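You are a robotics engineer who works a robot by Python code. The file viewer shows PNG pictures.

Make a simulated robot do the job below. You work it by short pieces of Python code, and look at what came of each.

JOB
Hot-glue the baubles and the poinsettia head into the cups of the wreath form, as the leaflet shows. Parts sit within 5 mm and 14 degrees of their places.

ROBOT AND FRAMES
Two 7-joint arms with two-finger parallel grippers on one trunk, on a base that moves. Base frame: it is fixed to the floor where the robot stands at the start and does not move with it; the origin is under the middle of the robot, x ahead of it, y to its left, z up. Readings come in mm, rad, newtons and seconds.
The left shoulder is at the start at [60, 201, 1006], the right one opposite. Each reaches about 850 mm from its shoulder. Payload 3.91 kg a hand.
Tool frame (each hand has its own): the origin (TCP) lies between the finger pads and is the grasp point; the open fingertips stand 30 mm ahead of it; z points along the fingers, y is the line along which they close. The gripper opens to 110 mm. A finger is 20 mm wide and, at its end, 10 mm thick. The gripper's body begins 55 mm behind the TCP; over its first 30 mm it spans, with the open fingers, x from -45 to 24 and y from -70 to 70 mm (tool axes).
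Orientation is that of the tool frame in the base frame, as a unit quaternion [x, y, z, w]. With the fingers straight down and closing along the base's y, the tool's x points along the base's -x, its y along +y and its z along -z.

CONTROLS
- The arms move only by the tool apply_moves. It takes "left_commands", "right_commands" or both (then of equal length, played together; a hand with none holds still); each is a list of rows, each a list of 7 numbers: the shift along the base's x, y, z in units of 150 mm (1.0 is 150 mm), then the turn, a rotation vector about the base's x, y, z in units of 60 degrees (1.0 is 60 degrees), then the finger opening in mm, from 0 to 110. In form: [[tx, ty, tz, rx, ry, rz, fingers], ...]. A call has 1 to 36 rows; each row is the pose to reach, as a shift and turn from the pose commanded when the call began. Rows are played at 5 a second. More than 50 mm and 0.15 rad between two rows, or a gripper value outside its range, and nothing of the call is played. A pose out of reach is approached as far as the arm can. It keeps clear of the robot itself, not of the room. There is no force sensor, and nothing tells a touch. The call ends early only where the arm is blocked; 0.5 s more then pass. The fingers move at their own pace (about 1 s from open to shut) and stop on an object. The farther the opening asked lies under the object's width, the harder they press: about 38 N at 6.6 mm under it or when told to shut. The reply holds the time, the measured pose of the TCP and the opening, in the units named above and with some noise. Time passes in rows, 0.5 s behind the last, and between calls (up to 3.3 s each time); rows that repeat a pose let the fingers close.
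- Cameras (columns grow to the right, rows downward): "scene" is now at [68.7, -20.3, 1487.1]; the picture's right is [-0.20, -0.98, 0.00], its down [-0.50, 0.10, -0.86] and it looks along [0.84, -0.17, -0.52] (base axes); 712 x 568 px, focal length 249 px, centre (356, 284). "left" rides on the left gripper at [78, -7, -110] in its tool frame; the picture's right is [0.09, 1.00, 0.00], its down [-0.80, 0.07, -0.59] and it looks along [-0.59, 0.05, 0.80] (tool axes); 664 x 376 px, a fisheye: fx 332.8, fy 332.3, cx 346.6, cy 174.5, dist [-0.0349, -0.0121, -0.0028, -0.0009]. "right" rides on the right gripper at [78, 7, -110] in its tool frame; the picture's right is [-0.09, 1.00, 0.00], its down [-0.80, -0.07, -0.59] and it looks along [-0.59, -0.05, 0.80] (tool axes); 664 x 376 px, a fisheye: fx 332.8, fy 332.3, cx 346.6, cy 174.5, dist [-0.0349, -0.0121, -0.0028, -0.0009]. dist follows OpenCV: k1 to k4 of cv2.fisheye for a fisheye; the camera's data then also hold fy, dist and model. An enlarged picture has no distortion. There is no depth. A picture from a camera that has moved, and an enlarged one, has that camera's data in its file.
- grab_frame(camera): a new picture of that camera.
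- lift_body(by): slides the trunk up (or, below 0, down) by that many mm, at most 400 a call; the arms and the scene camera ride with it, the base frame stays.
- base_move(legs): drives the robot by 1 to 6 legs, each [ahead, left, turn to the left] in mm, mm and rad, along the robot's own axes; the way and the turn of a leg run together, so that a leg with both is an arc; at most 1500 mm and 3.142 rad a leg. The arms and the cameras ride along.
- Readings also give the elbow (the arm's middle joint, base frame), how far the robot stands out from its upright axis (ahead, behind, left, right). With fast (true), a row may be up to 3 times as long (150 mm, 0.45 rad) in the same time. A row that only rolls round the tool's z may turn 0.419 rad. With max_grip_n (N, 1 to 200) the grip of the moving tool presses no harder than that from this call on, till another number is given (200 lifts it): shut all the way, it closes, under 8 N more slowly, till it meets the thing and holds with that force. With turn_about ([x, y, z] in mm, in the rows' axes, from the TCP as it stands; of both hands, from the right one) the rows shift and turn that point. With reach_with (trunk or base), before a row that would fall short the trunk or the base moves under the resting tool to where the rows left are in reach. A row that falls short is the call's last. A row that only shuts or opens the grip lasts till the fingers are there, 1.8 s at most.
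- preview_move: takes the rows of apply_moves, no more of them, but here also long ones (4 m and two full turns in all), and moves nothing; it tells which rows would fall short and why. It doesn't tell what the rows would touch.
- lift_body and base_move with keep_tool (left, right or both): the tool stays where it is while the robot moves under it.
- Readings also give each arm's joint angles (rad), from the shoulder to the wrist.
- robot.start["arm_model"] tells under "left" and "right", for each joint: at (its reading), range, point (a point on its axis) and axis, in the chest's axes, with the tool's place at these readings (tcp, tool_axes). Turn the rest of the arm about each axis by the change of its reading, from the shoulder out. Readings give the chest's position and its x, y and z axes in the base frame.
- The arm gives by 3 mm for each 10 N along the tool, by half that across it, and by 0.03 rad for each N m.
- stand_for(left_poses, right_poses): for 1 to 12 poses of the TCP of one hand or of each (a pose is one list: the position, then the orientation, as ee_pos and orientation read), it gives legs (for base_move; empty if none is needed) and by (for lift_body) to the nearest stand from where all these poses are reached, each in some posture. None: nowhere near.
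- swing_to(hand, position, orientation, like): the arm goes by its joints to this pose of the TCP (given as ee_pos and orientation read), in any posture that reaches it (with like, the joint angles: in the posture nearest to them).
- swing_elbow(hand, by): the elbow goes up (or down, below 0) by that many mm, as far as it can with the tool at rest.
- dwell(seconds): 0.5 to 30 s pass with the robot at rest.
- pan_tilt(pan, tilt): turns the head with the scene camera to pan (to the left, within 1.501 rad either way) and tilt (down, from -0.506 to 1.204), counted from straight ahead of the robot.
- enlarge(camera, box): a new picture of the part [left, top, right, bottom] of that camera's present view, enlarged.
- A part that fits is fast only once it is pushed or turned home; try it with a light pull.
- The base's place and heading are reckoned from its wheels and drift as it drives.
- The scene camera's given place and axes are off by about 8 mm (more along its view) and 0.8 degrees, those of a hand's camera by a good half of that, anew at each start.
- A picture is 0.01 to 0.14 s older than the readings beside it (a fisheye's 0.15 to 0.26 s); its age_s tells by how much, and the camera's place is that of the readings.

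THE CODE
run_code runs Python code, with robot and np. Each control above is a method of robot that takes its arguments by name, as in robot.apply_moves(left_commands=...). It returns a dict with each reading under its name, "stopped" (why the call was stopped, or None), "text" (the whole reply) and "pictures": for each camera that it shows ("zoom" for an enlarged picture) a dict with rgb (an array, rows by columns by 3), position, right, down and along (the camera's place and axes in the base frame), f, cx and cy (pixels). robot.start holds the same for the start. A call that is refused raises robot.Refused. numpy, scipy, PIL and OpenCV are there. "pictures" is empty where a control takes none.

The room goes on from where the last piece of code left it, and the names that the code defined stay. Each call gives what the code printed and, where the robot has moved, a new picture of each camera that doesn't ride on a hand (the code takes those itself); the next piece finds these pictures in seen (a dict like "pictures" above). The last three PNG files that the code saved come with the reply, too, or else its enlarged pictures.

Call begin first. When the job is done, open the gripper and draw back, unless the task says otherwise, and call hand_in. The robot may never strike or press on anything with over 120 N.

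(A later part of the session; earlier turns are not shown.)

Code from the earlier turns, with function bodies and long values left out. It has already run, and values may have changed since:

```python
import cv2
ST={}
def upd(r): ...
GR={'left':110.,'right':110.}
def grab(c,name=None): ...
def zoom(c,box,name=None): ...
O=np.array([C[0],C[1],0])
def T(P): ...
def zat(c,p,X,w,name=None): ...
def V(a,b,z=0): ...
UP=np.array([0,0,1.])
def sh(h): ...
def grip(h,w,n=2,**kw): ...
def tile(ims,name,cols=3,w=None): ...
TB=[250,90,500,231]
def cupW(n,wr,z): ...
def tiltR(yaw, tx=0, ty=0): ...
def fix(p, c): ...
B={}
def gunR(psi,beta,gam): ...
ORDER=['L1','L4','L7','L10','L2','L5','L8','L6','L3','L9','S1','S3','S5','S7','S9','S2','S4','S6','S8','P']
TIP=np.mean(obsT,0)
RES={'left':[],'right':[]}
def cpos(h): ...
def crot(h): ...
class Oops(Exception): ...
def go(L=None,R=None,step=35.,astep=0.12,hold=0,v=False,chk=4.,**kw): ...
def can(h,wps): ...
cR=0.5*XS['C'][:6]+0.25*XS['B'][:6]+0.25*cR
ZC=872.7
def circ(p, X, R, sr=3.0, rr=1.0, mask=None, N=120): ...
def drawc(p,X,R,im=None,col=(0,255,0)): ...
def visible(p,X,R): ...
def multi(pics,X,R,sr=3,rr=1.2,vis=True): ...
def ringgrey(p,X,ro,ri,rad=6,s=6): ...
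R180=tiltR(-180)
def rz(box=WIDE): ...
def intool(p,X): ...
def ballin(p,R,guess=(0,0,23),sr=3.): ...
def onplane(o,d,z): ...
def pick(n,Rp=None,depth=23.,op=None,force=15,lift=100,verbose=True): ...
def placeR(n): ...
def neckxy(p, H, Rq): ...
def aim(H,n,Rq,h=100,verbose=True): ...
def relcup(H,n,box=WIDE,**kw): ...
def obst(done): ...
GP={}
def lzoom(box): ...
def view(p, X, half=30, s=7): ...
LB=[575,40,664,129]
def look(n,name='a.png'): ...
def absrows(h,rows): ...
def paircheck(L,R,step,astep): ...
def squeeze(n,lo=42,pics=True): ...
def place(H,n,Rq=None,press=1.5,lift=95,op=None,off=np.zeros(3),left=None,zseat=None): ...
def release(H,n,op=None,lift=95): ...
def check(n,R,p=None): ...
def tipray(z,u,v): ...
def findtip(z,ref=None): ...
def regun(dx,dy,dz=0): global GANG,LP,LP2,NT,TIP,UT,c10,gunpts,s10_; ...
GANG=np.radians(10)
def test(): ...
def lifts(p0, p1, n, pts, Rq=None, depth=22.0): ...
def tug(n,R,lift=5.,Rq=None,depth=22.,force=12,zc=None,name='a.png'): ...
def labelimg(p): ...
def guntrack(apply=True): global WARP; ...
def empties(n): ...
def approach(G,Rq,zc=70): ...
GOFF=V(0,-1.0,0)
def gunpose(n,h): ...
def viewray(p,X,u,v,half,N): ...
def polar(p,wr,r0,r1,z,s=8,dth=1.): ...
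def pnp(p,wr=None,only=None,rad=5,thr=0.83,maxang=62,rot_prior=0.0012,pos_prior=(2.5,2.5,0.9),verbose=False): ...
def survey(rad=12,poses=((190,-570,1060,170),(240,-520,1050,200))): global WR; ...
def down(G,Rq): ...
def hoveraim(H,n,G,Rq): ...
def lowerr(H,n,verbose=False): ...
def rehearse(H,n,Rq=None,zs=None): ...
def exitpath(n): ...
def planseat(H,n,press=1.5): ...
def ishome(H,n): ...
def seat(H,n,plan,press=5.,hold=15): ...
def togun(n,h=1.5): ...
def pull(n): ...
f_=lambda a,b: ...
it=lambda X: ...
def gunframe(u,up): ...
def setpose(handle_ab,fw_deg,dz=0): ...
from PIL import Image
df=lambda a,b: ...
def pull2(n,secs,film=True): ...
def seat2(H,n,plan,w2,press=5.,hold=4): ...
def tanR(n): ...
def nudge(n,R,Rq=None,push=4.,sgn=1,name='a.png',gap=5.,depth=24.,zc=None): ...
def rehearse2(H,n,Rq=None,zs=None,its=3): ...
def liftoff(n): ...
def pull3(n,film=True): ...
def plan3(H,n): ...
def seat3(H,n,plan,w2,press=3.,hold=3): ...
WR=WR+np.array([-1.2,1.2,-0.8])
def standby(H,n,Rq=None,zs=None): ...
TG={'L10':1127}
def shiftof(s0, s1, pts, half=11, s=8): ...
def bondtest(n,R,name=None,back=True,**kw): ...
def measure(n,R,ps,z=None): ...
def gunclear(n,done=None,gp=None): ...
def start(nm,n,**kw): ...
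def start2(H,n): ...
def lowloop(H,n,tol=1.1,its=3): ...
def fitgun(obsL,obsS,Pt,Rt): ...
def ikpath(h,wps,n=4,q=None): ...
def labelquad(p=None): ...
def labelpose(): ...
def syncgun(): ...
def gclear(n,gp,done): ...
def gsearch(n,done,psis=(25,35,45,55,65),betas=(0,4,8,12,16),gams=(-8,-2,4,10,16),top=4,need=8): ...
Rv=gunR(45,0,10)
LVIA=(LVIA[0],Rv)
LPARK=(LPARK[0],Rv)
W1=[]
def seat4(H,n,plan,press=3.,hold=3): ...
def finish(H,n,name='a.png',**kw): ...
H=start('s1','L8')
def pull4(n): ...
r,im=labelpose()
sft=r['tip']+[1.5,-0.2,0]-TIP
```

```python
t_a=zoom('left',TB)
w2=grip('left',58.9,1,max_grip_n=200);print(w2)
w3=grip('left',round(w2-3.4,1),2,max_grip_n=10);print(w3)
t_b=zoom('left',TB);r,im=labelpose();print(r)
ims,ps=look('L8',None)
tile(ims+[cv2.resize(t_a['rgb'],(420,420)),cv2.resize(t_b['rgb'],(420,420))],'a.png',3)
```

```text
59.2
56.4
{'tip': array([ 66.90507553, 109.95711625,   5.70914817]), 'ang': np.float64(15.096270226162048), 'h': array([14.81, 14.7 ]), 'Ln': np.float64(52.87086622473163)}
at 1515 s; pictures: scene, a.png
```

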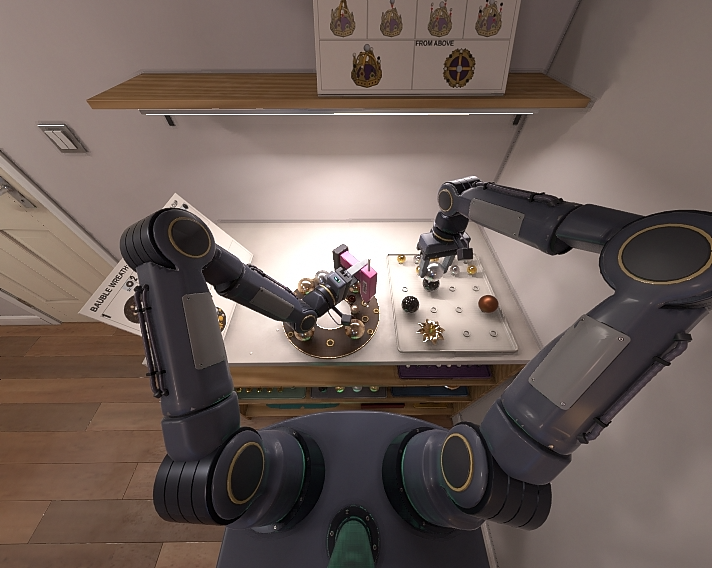

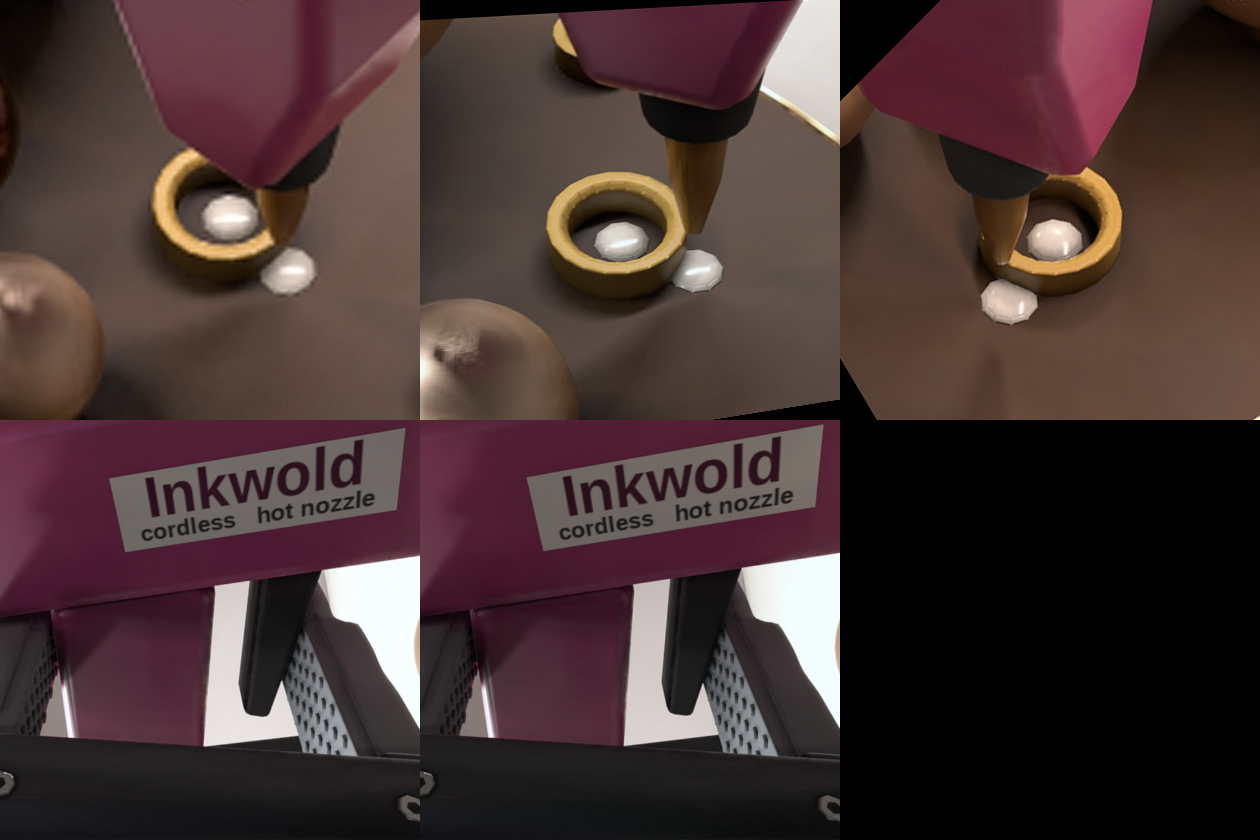

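```python
def syncgun(lim=9):
    r,im=labelpose()
    if r is None: Image.fromarray(im).save('d.png');raise Oops('label lost')
    new=r['tip']+[1.5,-0.2,0];print('  gun tip',new.round(1),'ang',round(r['ang'],1),'h',r['h'],'grip',ST['left_grip_width'])
    if np.linalg.norm(new-TIP)>lim: raise Oops('gun moved a lot')
    regun(*(new-TIP)); return new
syncgun(13);print(np.degrees(GANG),gunclear('L8'))
go(L=[(cpos('left')+UP*8,None,None,4),gunpose('L8',14)+(None,5)],astep=0.02,hold=2)
go(L=[gunpose('L8',3)+(None,5)],hold=3)
ims,ps=look('L8');syncgun();
```

```text
gun tip [ 68.4 109.8   5.7] ang 15.1 h [14.81 14.7 ] grip 56.4
13.803577771307388 (np.float64(9.0), np.float64(205.0))
  gun tip [ 68.8 109.9   5.7] ang 15.2 h [14.81 14.72] grip 57.4
at 1518 s; pictures: scene, a.png
```

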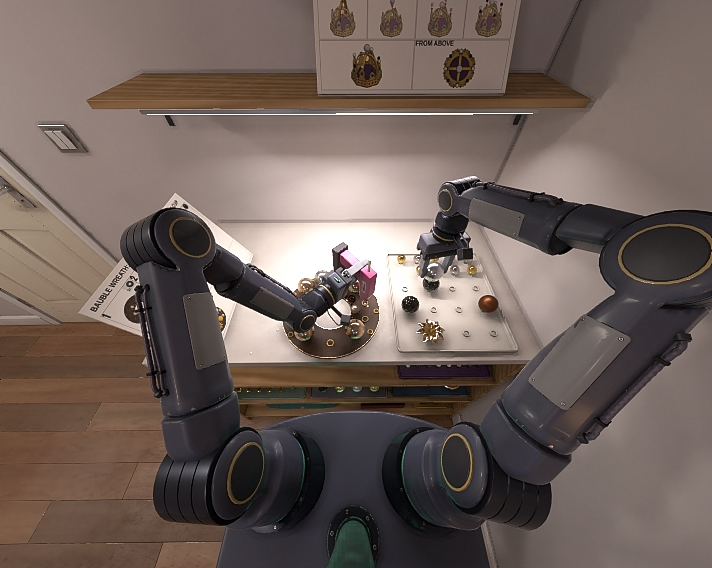

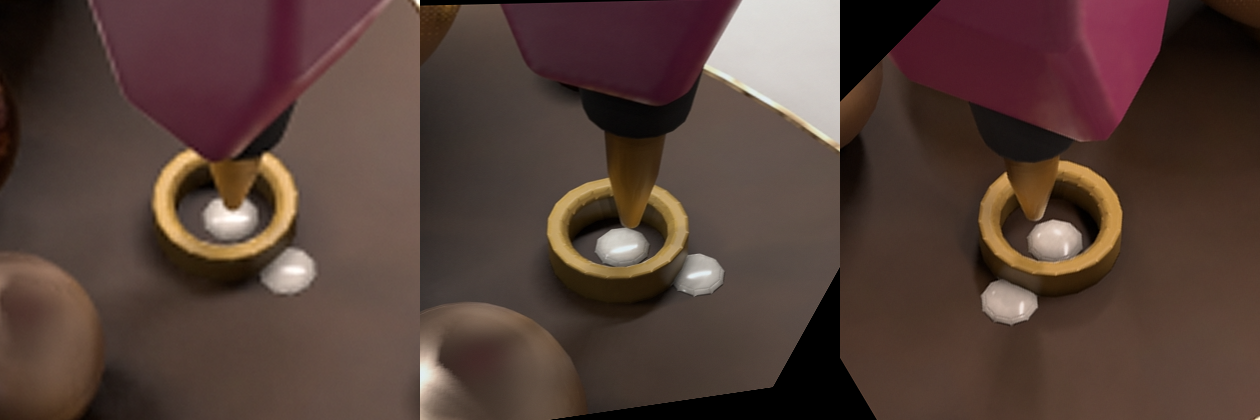

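```python
finish(H,'L8')
```

```text
pull: t0 1517.9 squeezed 52.6 asked 55.8 got 57.2 snug 56.3 t 1520.9
   low t 1524.7 [ -1.5   0.1 878.4] 2
   low t 1525.9 [ -0.5   0.  878.6] 2
  seat t 1526.7 lag 7.6 slip [-1.2  0.5  3. ] cam [  0.5  -0.  906.7] 2 BLOCKED
   low t 1527.6 [  0.7   1.  878.4] 2
   low t 1528.5 [ -0.2  -0.  878. ] 2
  seat t 1529.4 lag 2.0 slip [-0.2 -0.1 -0.1] cam [ -0.2  -0.7 902.1] 2 HOME
  press lag 3.5 left grip 56.4
  released, moved [ 0.4  0.1 -1.5]
  check L8 off [ 0.3 -0.6 -1.2] on plane [-0.  -0.7] cups 3 score 0.8
  gun tip [ 69.2 110.3   6. ] ang 15.3 h [14.87 14.62] grip 56.4
at 1536 s; pictures: scene, a.png
```

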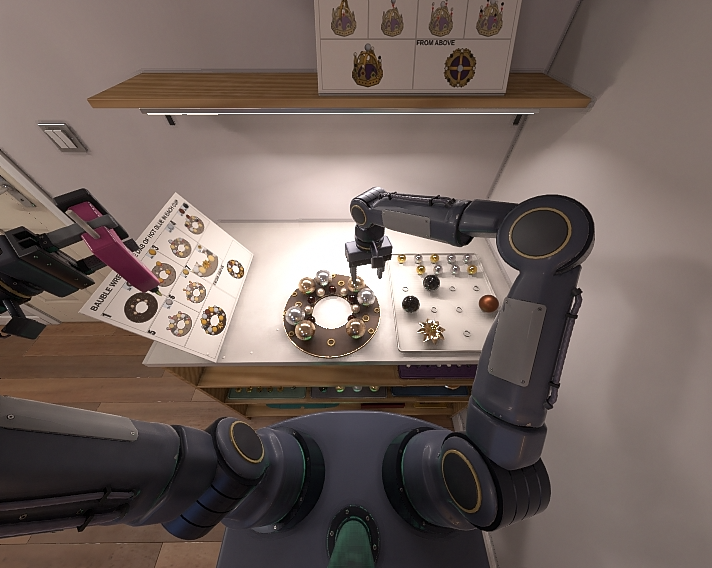

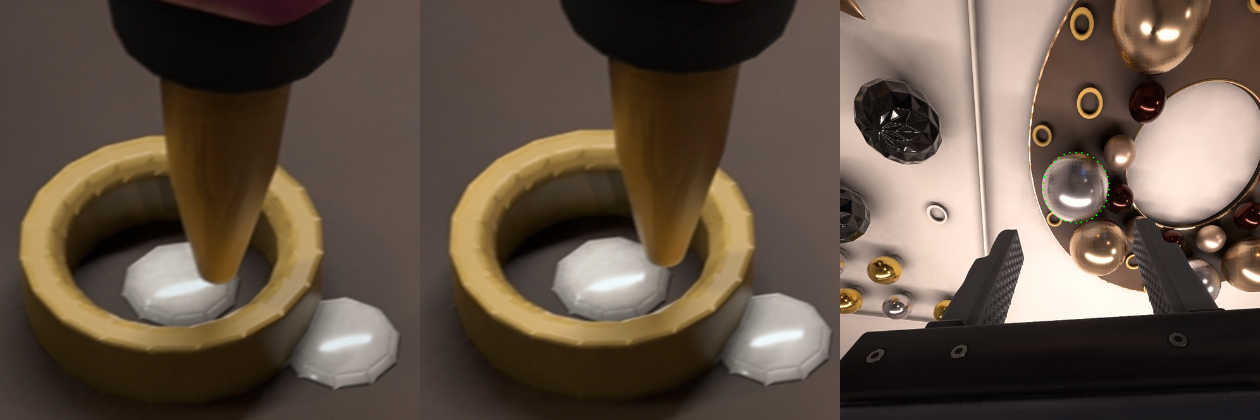

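```python
def over(n,Rq,z=1040.):
    go(R=[(np.r_[cpos('right')[:2],max(z,cpos('right')[2])],None)],chk=9)
    if np.linalg.norm((Rq*crot('right').inv()).as_rotvec())>1.2: go(R=[(0.5*(cpos('right')+cupW(n,WR,z)),tiltR(180))],chk=9)
def btest(n,R,Rq,name=None,**kw):
    over(n,Rq);return bondtest(n,R,name,Rq=Rq,**kw)
btest('L2',27.6,placeR('L2'),'a.png',depth=22.)
btest('L5',27.6,placeR('L5'),'b.png',depth=22.)
btest('L8',27.6,placeR('L8'),'c.png',depth=22.)
ps=survey()
```

```text
L2 nudge: free 5.8 t 1546.1
L2 nudge: free 5.1 t 1554.3
  BOND TEST L2 form moved (median,max,n) [(1.6, 2.8, 11), (3.2, 3.4, 8)]
L5 nudge: free 8.3 t 1567.6
L5 nudge: free 2.7 t 1574.5
  BOND TEST L5 form moved (median,max,n) [(3.4, 3.8, 13), (4.0, 4.3, 13)]
L8 nudge: free 2.5 t 1585.2
L8 nudge: free 7.1 t 1593.8
  BOND TEST L8 form moved (median,max,n) [(0.1, 1.0, 13), (0.1, 0.5, 12)]
wreath [ 170.08 -513.96    2.24] n 25 rms 0.27
  shift [ 0.9  -3.07  0.06]
at 1597 s; pictures: scene, a.png, b.png, c.png
```

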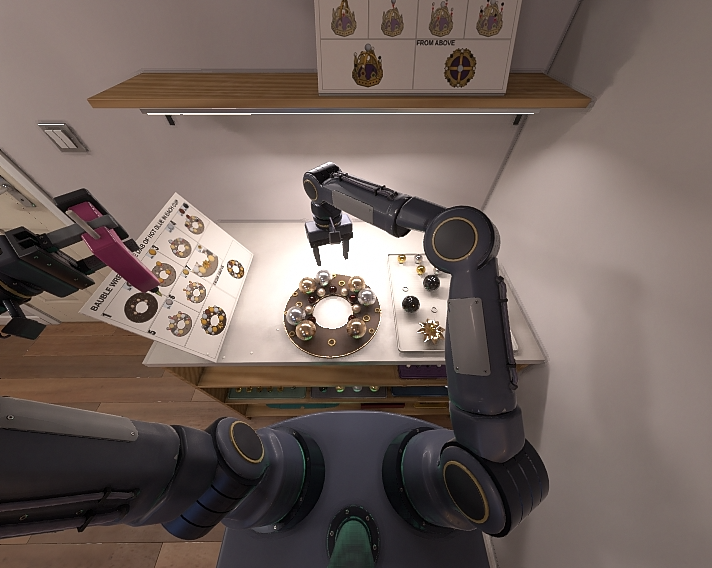

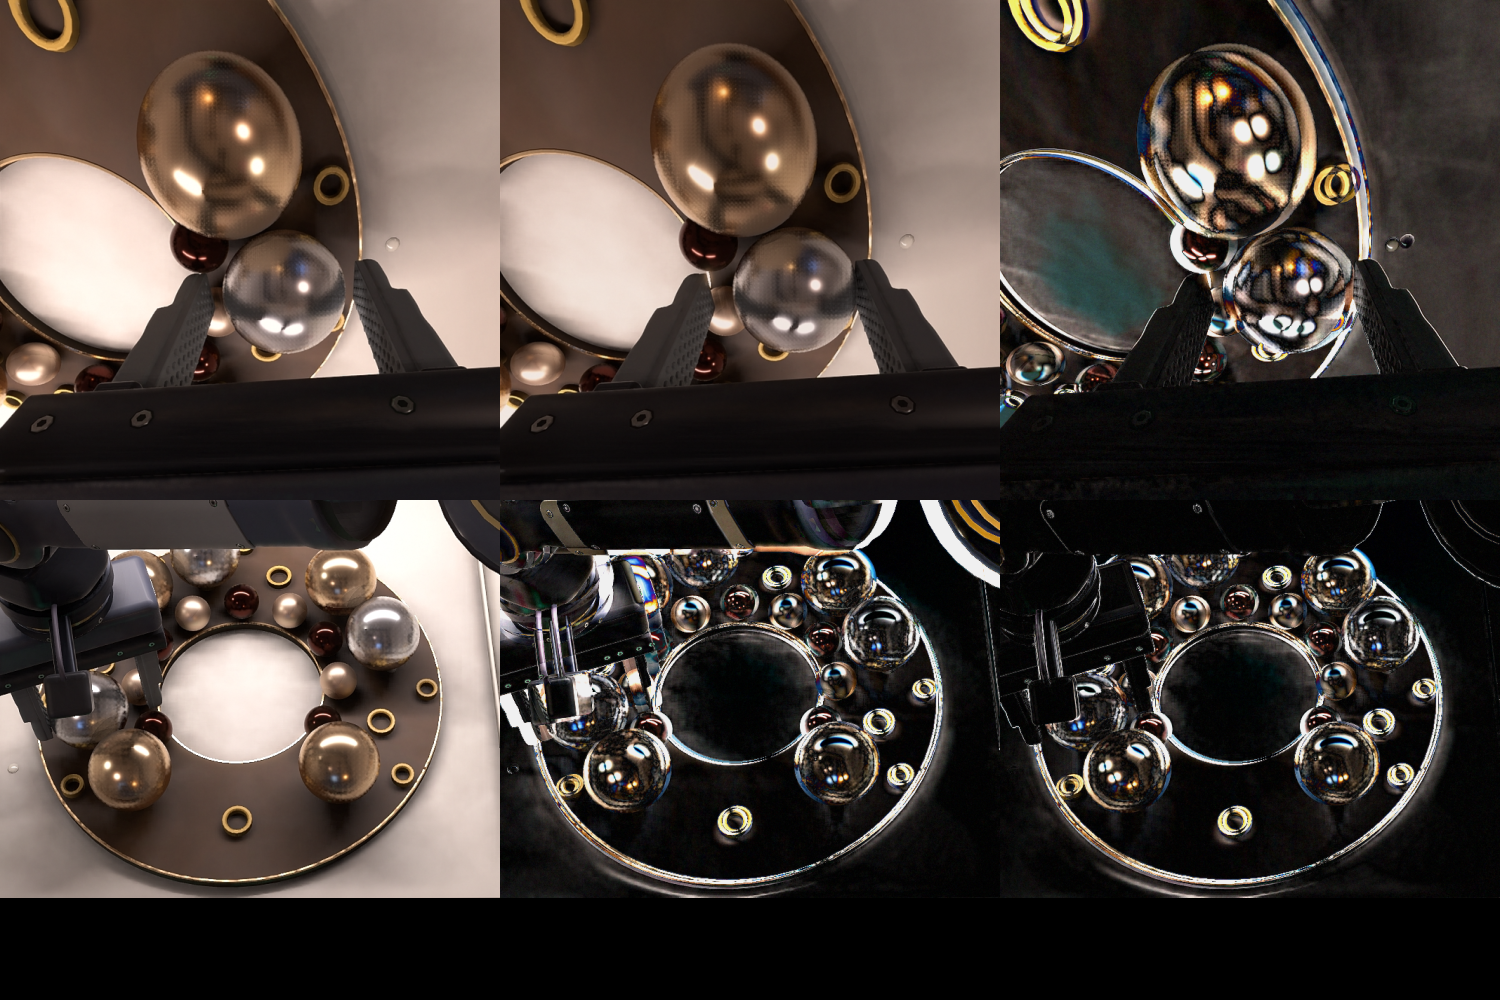

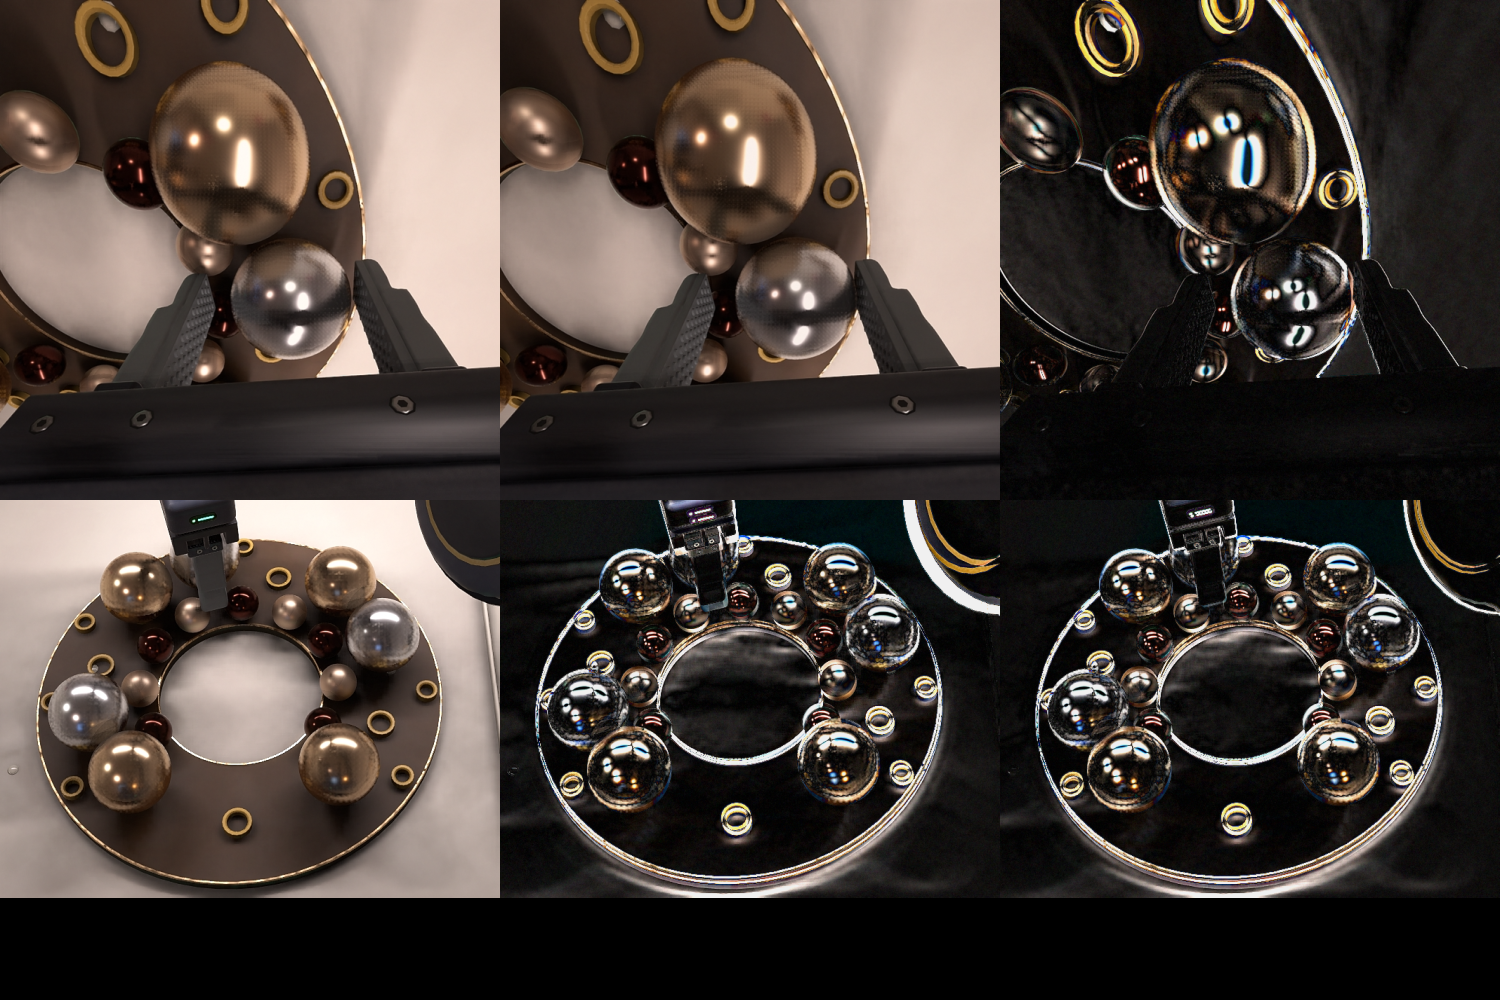

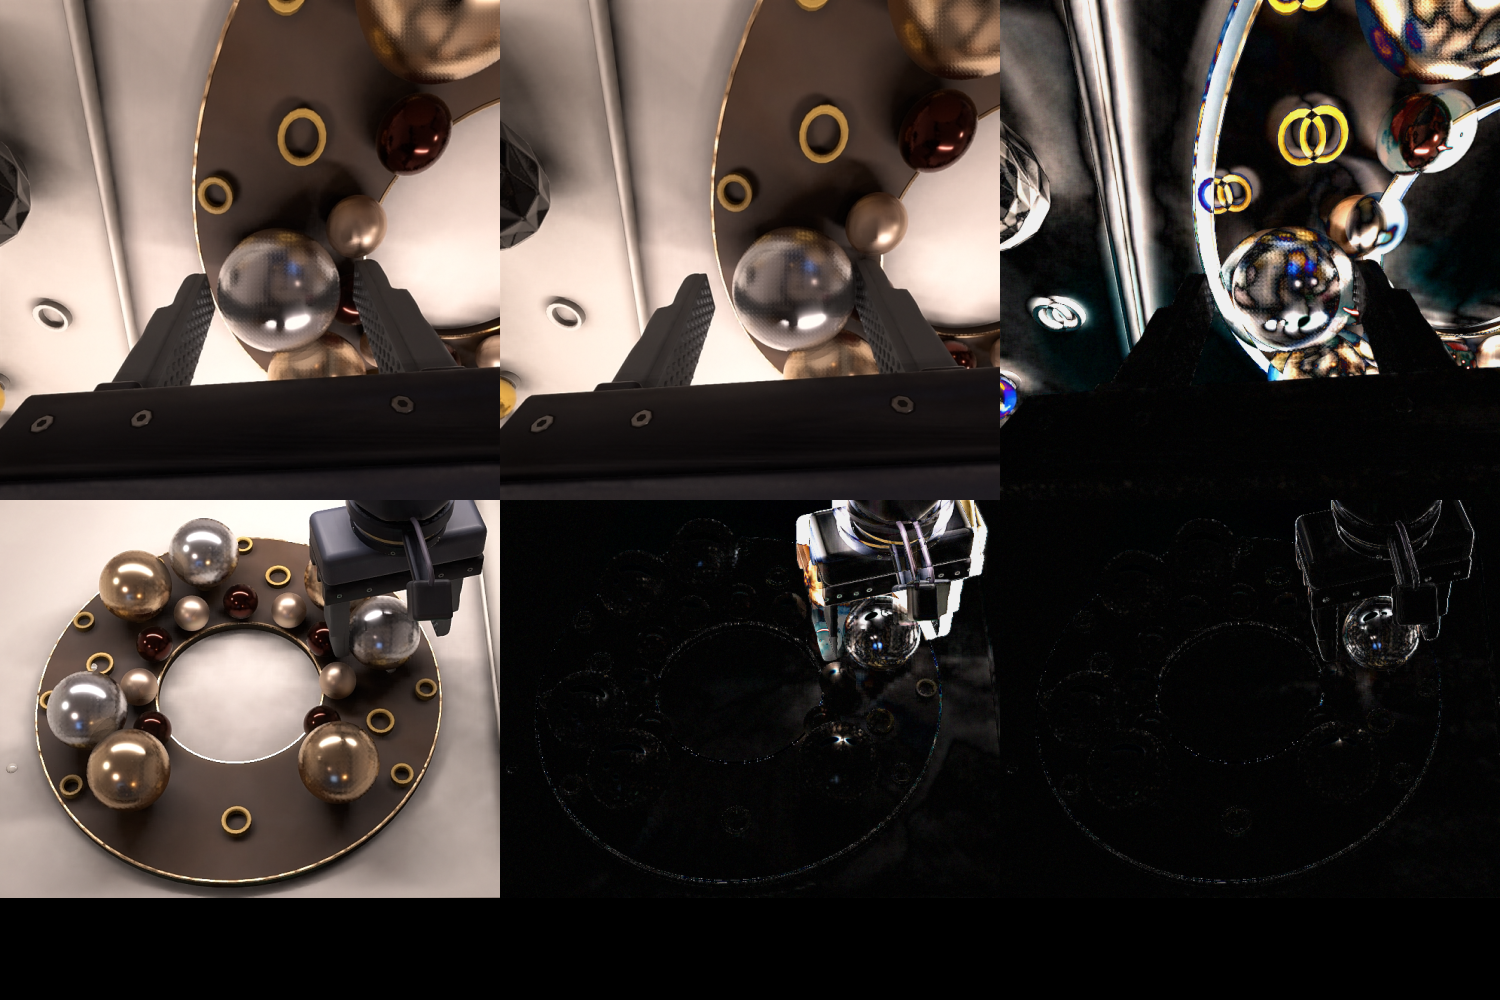

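```python
H=liftoff('L8')
def start2(H,n,off=(0,0)):
    go(R=[(np.r_[cpos('right')[:2],1045.],None)],chk=9)
    standby(H,n)
    syncgun();c=gunclear(n);print('  gun clearance',c);assert c[0]>3.5 and c[1]>5
    togun(n,3);ims,ps=look(n,None);tile(ims+[cv2.resize(H['ims'][-1],(420,420))],'b.png',4);return H
print(GOFF,T(O+GOFF))
GP['L8']=(45,0,10);print(gunclear('L8'))
start2(H,'L8');
```

```text
tmp hover [ 198.4 -621.9  902. ] moved [ 0.3 -1.6] R 27.45 score 0.79
  at grasp [ 0.43  1.34 20.84] [-0.23  1.28 22.  ] 0.73
  at grasp [ 0.57 -0.   22.32] [ 0.75  0.02 22.  ] 0.74
  closed 55.0 [ 0.63  0.06 21.19] lifted [ 0.85  0.08 21.31] 0.75
[ 0.62660381 -0.77933796  0.        ] [ 0. -1.  0.]
(np.float64(4.8), np.float64(218.0))
  dry approach [ -0.8  -0.1 878.3] 2 side 190
  gun tip [ 69.3 110.3   6. ] ang 15.4 h [14.85 14.61] grip 56.4
  gun clearance (np.float64(4.7), np.float64(218.0))
at 1616 s; pictures: scene, b.png
```

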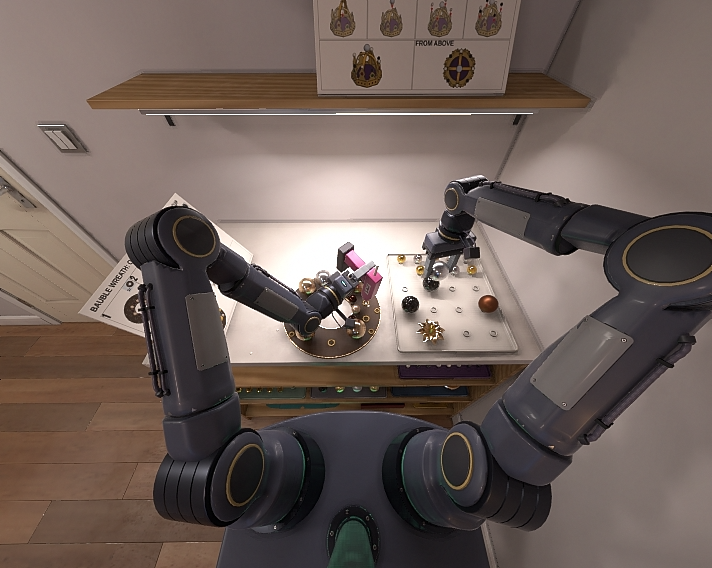

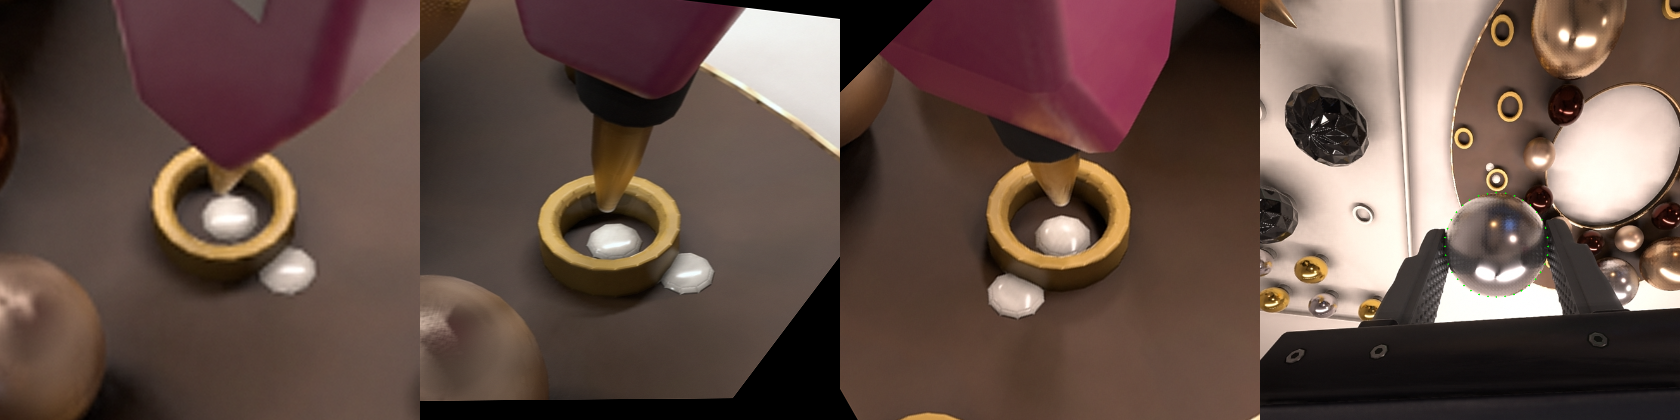

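```python
go(L=[(cpos('left')+V(0.8,1.2,0.5),None)],hold=3)
finish(H,'L8')
```

```text
pull: t0 1617.0 squeezed 52.9 asked 56.1 got 57.3 snug 56.3 t 1619.4
   low t 1623.6 [  1.7  -1.5 878.1] 2
   low t 1624.5 [ -0.4   0.3 878.2] 2
  seat t 1625.3 lag 2.0 slip [-0.4 -0.   0.1] cam [ -0.4   0.7 902.8] 2 HOME
  press lag 3.5 left grip 56.6
  released, moved [-0.4  0.1 -0.8]
  check L8 off [ 1.   0.8 -0.9] on plane [0.7 0.8] cups 3 score 0.79
  gun tip [ 68.5 110.5   6.2] ang 15.2 h [14.8  14.55] grip 56.6
at 1632 s; pictures: scene, a.png
```

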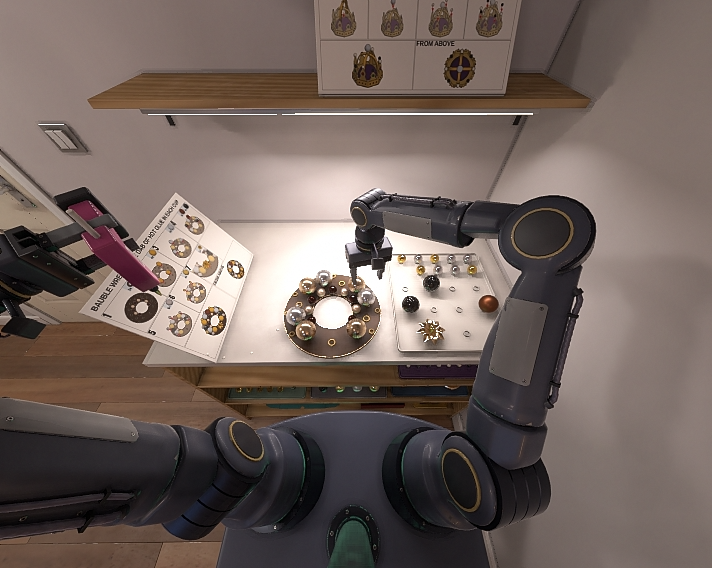

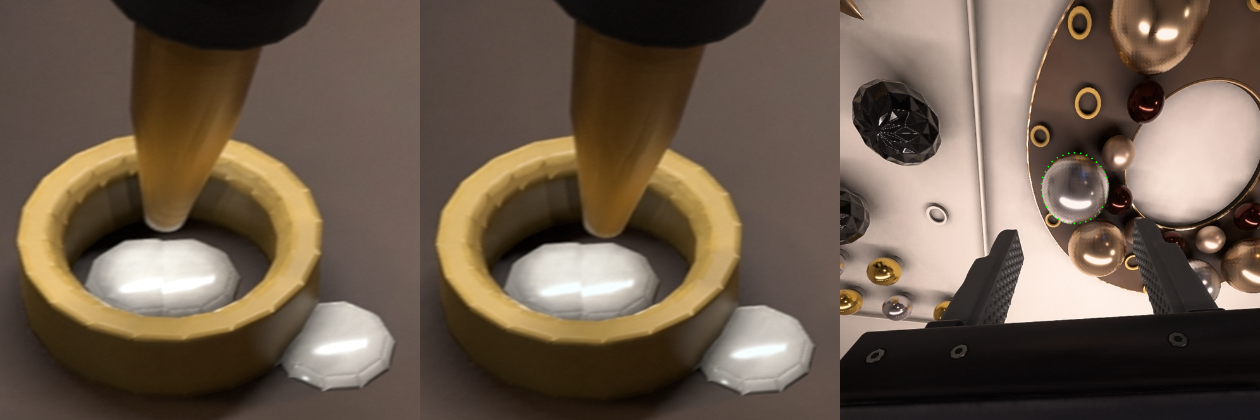

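```python
upd(robot.dwell(seconds=25))
btest('L8',27.6,placeR('L8'),'c.png',depth=22.)
ps=survey()
for n in ('L6','L3','L9'):
    i=ORDER.index(n);print(n,gunclear(n,ORDER[:i]),[tuple(np.array(x).tolist() if not isinstance(x,tuple) else x for x in o) for o in gsearch(n,ORDER[:i],betas=(0,3,6),need=9,top=5)])
for n in ('L2','L5','L8'): measure(n,27.6,ps)
```

```text
L8 nudge: free 7.1 t 1666.3
L8 nudge: free 2.7 t 1673.3
  BOND TEST L8 form moved (median,max,n) [(2.5, 2.9, 12), (3.0, 3.1, 12)]
wreath [ 170.99 -514.67    2.11] n 25 rms 0.26
  shift [ 0.91 -0.7  -0.13]
L6 (np.float64(9.8), np.float64(172.1)) [((25, 0, 4), 12.0, 190, 0.67, -1.29), ((25, 0, 10), 11.2, 201, 0.65, -1.3), ((35, 0, 10), 11.0, 172, 0.72, -1.29), ((25, 3, 4), 16.0, 198, 0.68, -1.2), ((25, 3, 10), 11.3, 210, 0.67, -1.21)]
L3 (np.float64(15.9), np.float64(52.8)) [((35, 0, -8), 18.9, 22, 0.47, -1.54), ((35, 0, -2), 16.0, 34, 0.46, -1.55), ((25, 0, -8), 18.6, 48, 0.46, -1.55), ((25, 0, -2), 16.5, 61, 0.45, -1.55), ((25, 0, 4), 14.4, 73, 0.41, -1.56)]
L9 (np.float64(16.3), np.float64(190.7)) [((45, 0, 4), 16.7, 207, 0.39, -1.49), ((45, 0, 10), 17.9, 217, 0.37, -1.5), ((45, 0, 16), 15.9, 226, 0.35, -1.53), ((55, 0, 4), 15.9, 190, 0.48, -1.44), ((55, 0, 10), 14.9, 198, 0.45, -1.46)]
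L2 [([-0.9, 1.5], np.float64(0.81), np.float64(26.3)), ([-0.7, 1.4], np.float64(0.79), np.float64(26.4))]
L5 [([1.9, -1.6], np.float64(0.51), np.float64(27.2)), ([3.2, -4.2], np.float64(0.56), np.float64(28.3)), ([0.9, 0.7], np.float64(0.74), np.float64(26.4)), ([0.9, 1.7], np.float64(0.8), np.float64(26.3))]
L8 [([0.4, 0.1], np.float64(0.78), np.float64(26.9)), ([-1.5, 0.6], np.float64(0.83), np.float64(26.3)), ([0.0, 0.5], np.float64(0.74), np.float64(27.2)), ([0.7, 0.9], np.float64(0.8), np.float64(27.4))]
at 1676 s; pictures: scene, c.png
```

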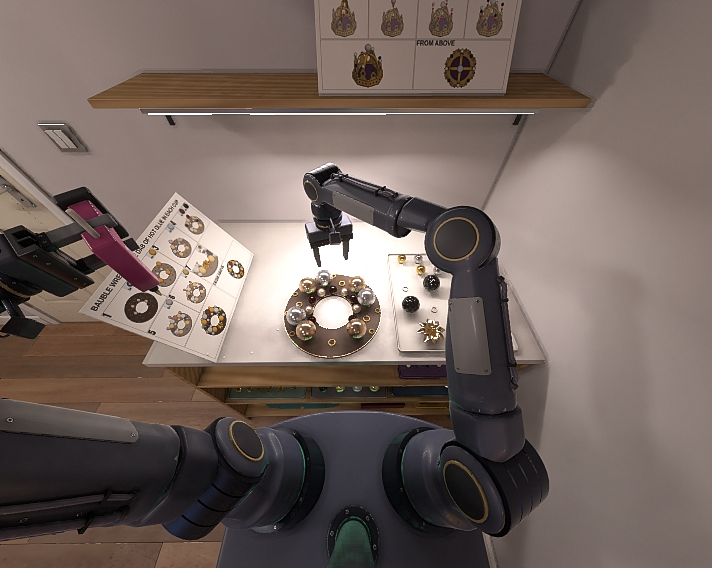

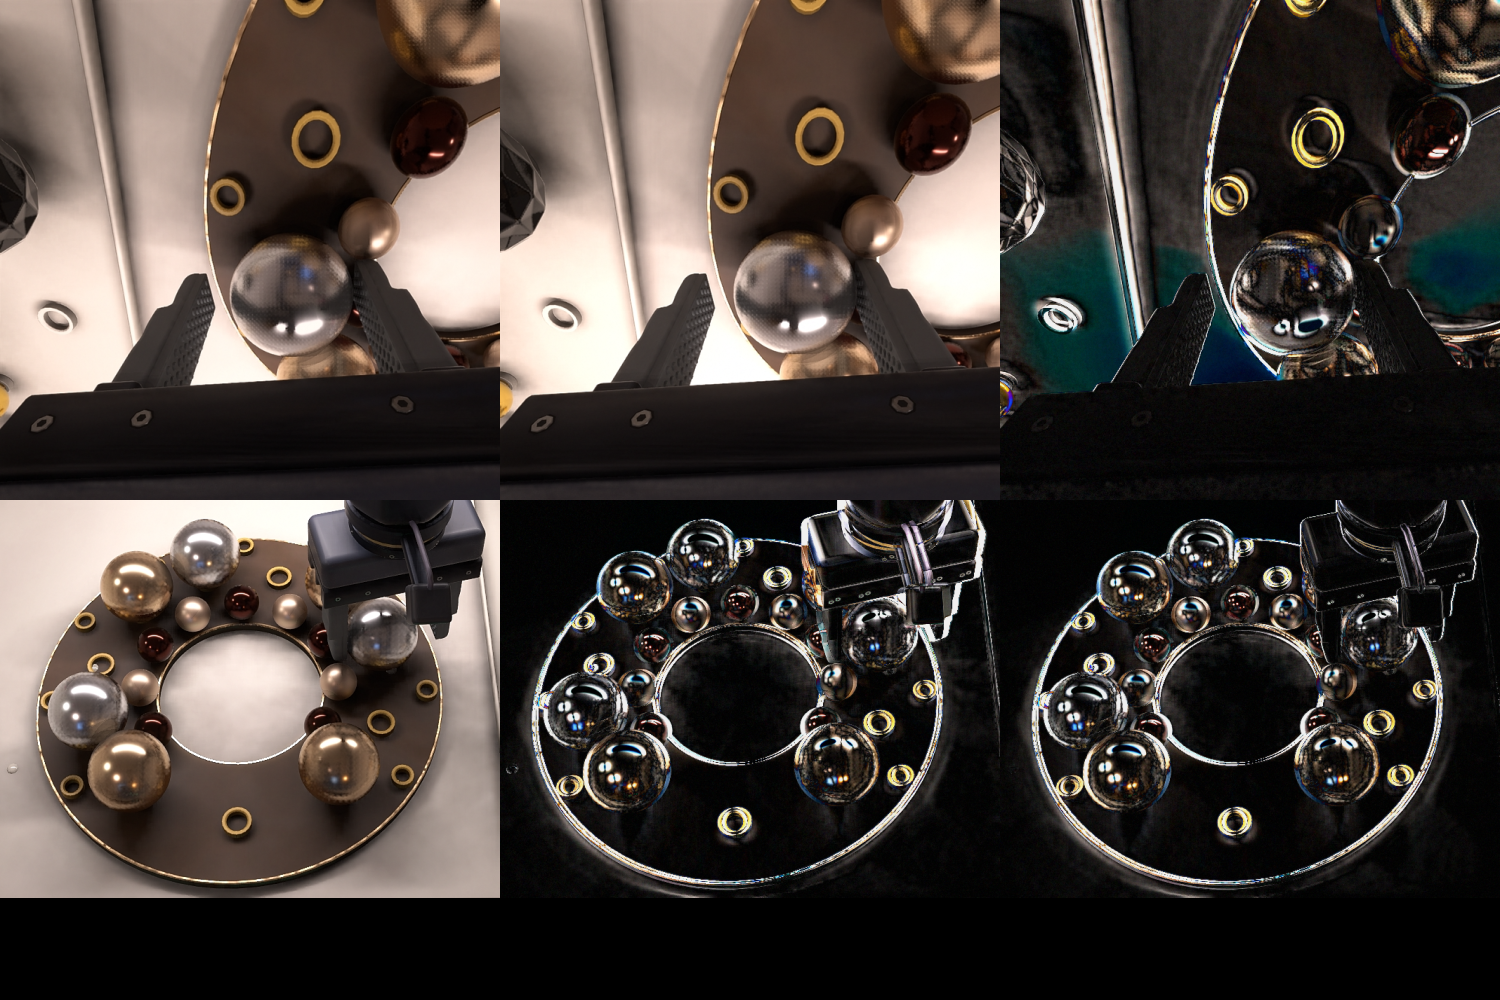

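```python
GP.update({'L6':(28,0,7),'L3':(28,0,-2),'L9':(50,0,6)})
def start(nm,n,**kw):
    go(R=[(np.r_[cpos('right')[:2],max(1030,cpos('right')[2])],None),(np.r_[B[nm][0][:2],1030.],kw.get('Rp',R180))],chk=9)
    H=pick(nm,**kw);B.pop(nm);globals()['H']=H
    return start2(H,n)
H=start('c1','L6')
```

```text
c1 hover [ 177.3 -995.8  897.6] moved [ 1.7 -2.5] R 27.65 score 0.84
  at grasp [ 0.15  0.57 21.64] [-0.62  0.5  23.  ] 0.82
  at grasp [ 1.08 -0.1  22.12] [ 0.59 -0.15 23.  ] 0.82
  closed 54.4 [ 0.98  0.14 22.67] lifted [ 1.45  0.08 22.34] 0.79
  dry approach [  0.1  -0.1 878.6] 1 side 170
  gun tip [ 68.5 110.5   6.2] ang 15.2 h [14.79 14.55] grip 56.6
  gun clearance (np.float64(12.8), np.float64(186.6))
at 1701 s; pictures: scene, b.png
```

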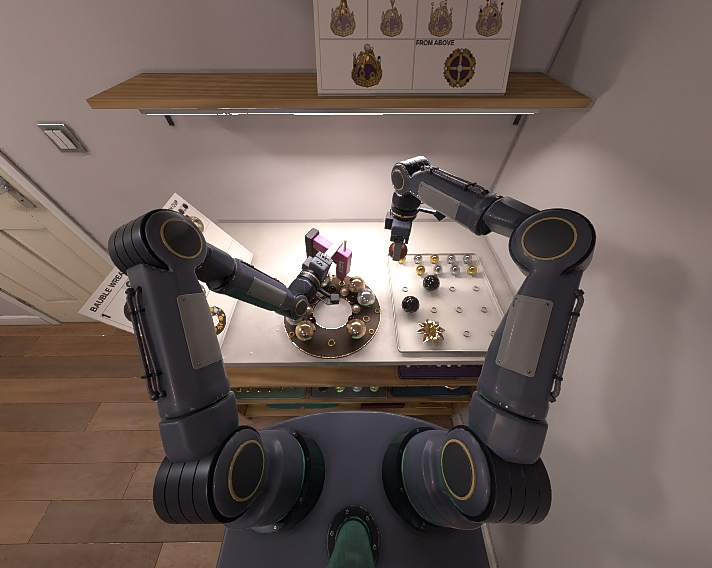

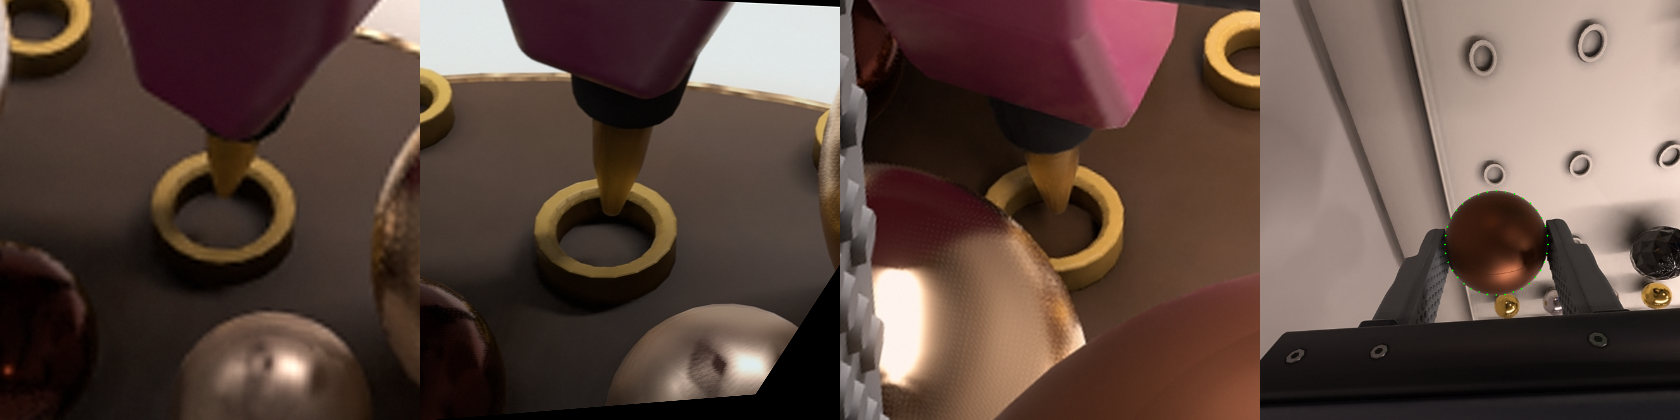

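```python
finish(H,'L6')
go(R=[(np.r_[cpos('right')[:2],1040.],None),(np.r_[B['k2'][0][:2],1030.],R180)],chk=9)
X,R=B['k2'];go(R=[(X+UP*88,R180,68)],hold=3)
p=rz();d,R2,sc,D=circ(p,X,R,sr=5,rr=1.);X2=onplane(p['position'],d,X[2]);print(T(X2),R2,sc)
z=fix(zat('right',grab('right'),X,140),cR)
tile([drawc(p,X2,R),drawc(z,X2,R)],'b.png',2)
```

```text
pull: t0 1701.1 squeezed 53.1 asked 56.3 got 57.4 snug 56.2 t 1704.0
   low t 1707.8 [  1.5  -0.4 877.5] 1
   low t 1708.7 [ -0.6  -0.6 878.2] 1
  seat t 1709.6 lag 1.9 slip [ 0.5 -0.1 -0.9] cam [ -0.1   0.5 901. ] 1 HOME
  press lag 3.4 left grip 56.4
  released, moved [ 0.3  0.2 -1.8]
  check L6 off [-0.6 -1.   3.8] on plane [-0.2  0.2] cups 2 score 0.76
  gun tip [ 68.3 110.7   6.9] ang 15.0 h [14.82 14.56] grip 56.4
[ 174.00769247 -754.22338045  897.2       ] 27.05 0.8598618298298765
at 1720 s; pictures: scene, a.png, b.png
```

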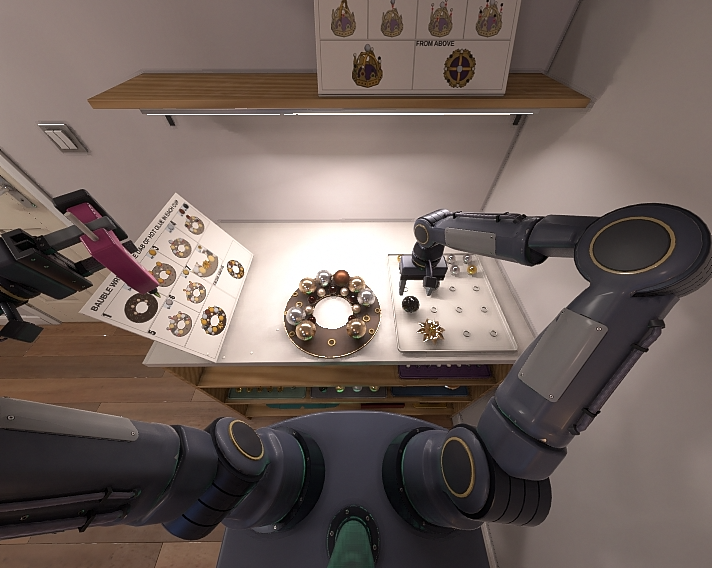

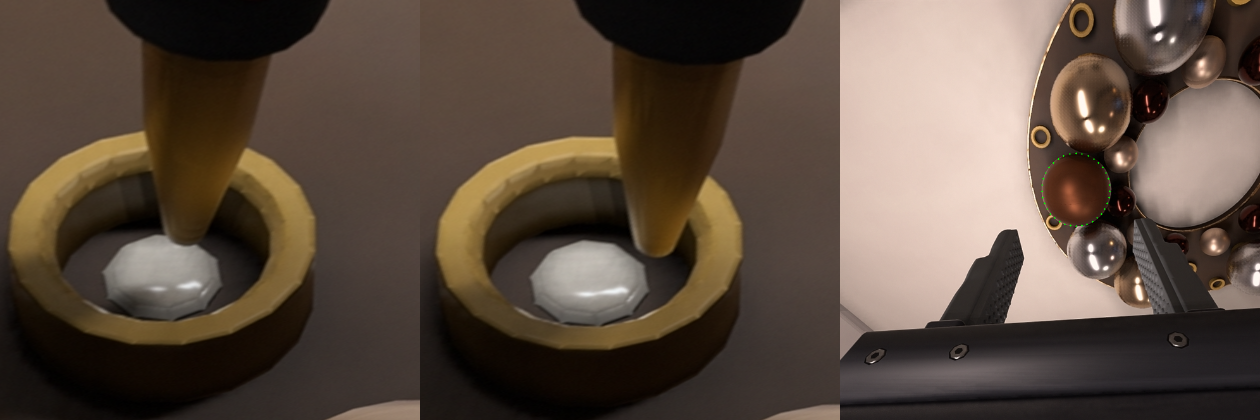

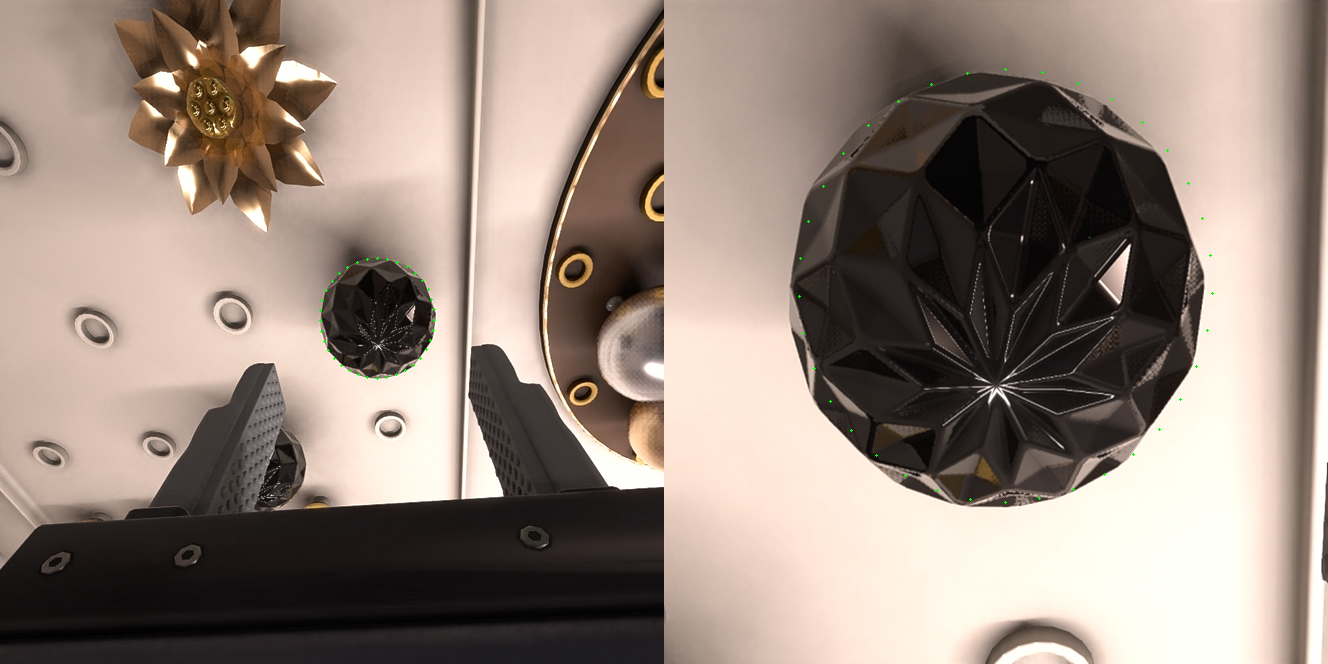

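```python
z1=zoom('scene',[222,258,250,281]);z2=zoom('scene',[196,302,232,338])
tile([z1,z2],'a.png',2)
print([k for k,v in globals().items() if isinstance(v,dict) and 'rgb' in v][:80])
import glob,os;print(sorted(glob.glob('*.png'),key=os.path.getmtime)[:60])
```

```text
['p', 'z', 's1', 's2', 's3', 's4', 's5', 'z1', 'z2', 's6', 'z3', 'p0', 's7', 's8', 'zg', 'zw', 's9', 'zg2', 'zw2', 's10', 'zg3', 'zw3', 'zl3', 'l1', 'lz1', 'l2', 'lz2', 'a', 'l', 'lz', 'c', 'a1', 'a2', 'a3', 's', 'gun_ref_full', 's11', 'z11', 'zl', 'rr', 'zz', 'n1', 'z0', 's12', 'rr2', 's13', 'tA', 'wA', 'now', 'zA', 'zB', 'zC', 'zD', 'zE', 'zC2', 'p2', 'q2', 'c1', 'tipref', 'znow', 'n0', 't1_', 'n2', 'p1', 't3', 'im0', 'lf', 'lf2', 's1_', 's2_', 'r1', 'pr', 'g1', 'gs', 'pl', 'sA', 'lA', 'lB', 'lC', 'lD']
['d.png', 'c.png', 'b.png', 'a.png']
at 1720 s; pictures: a.png
```

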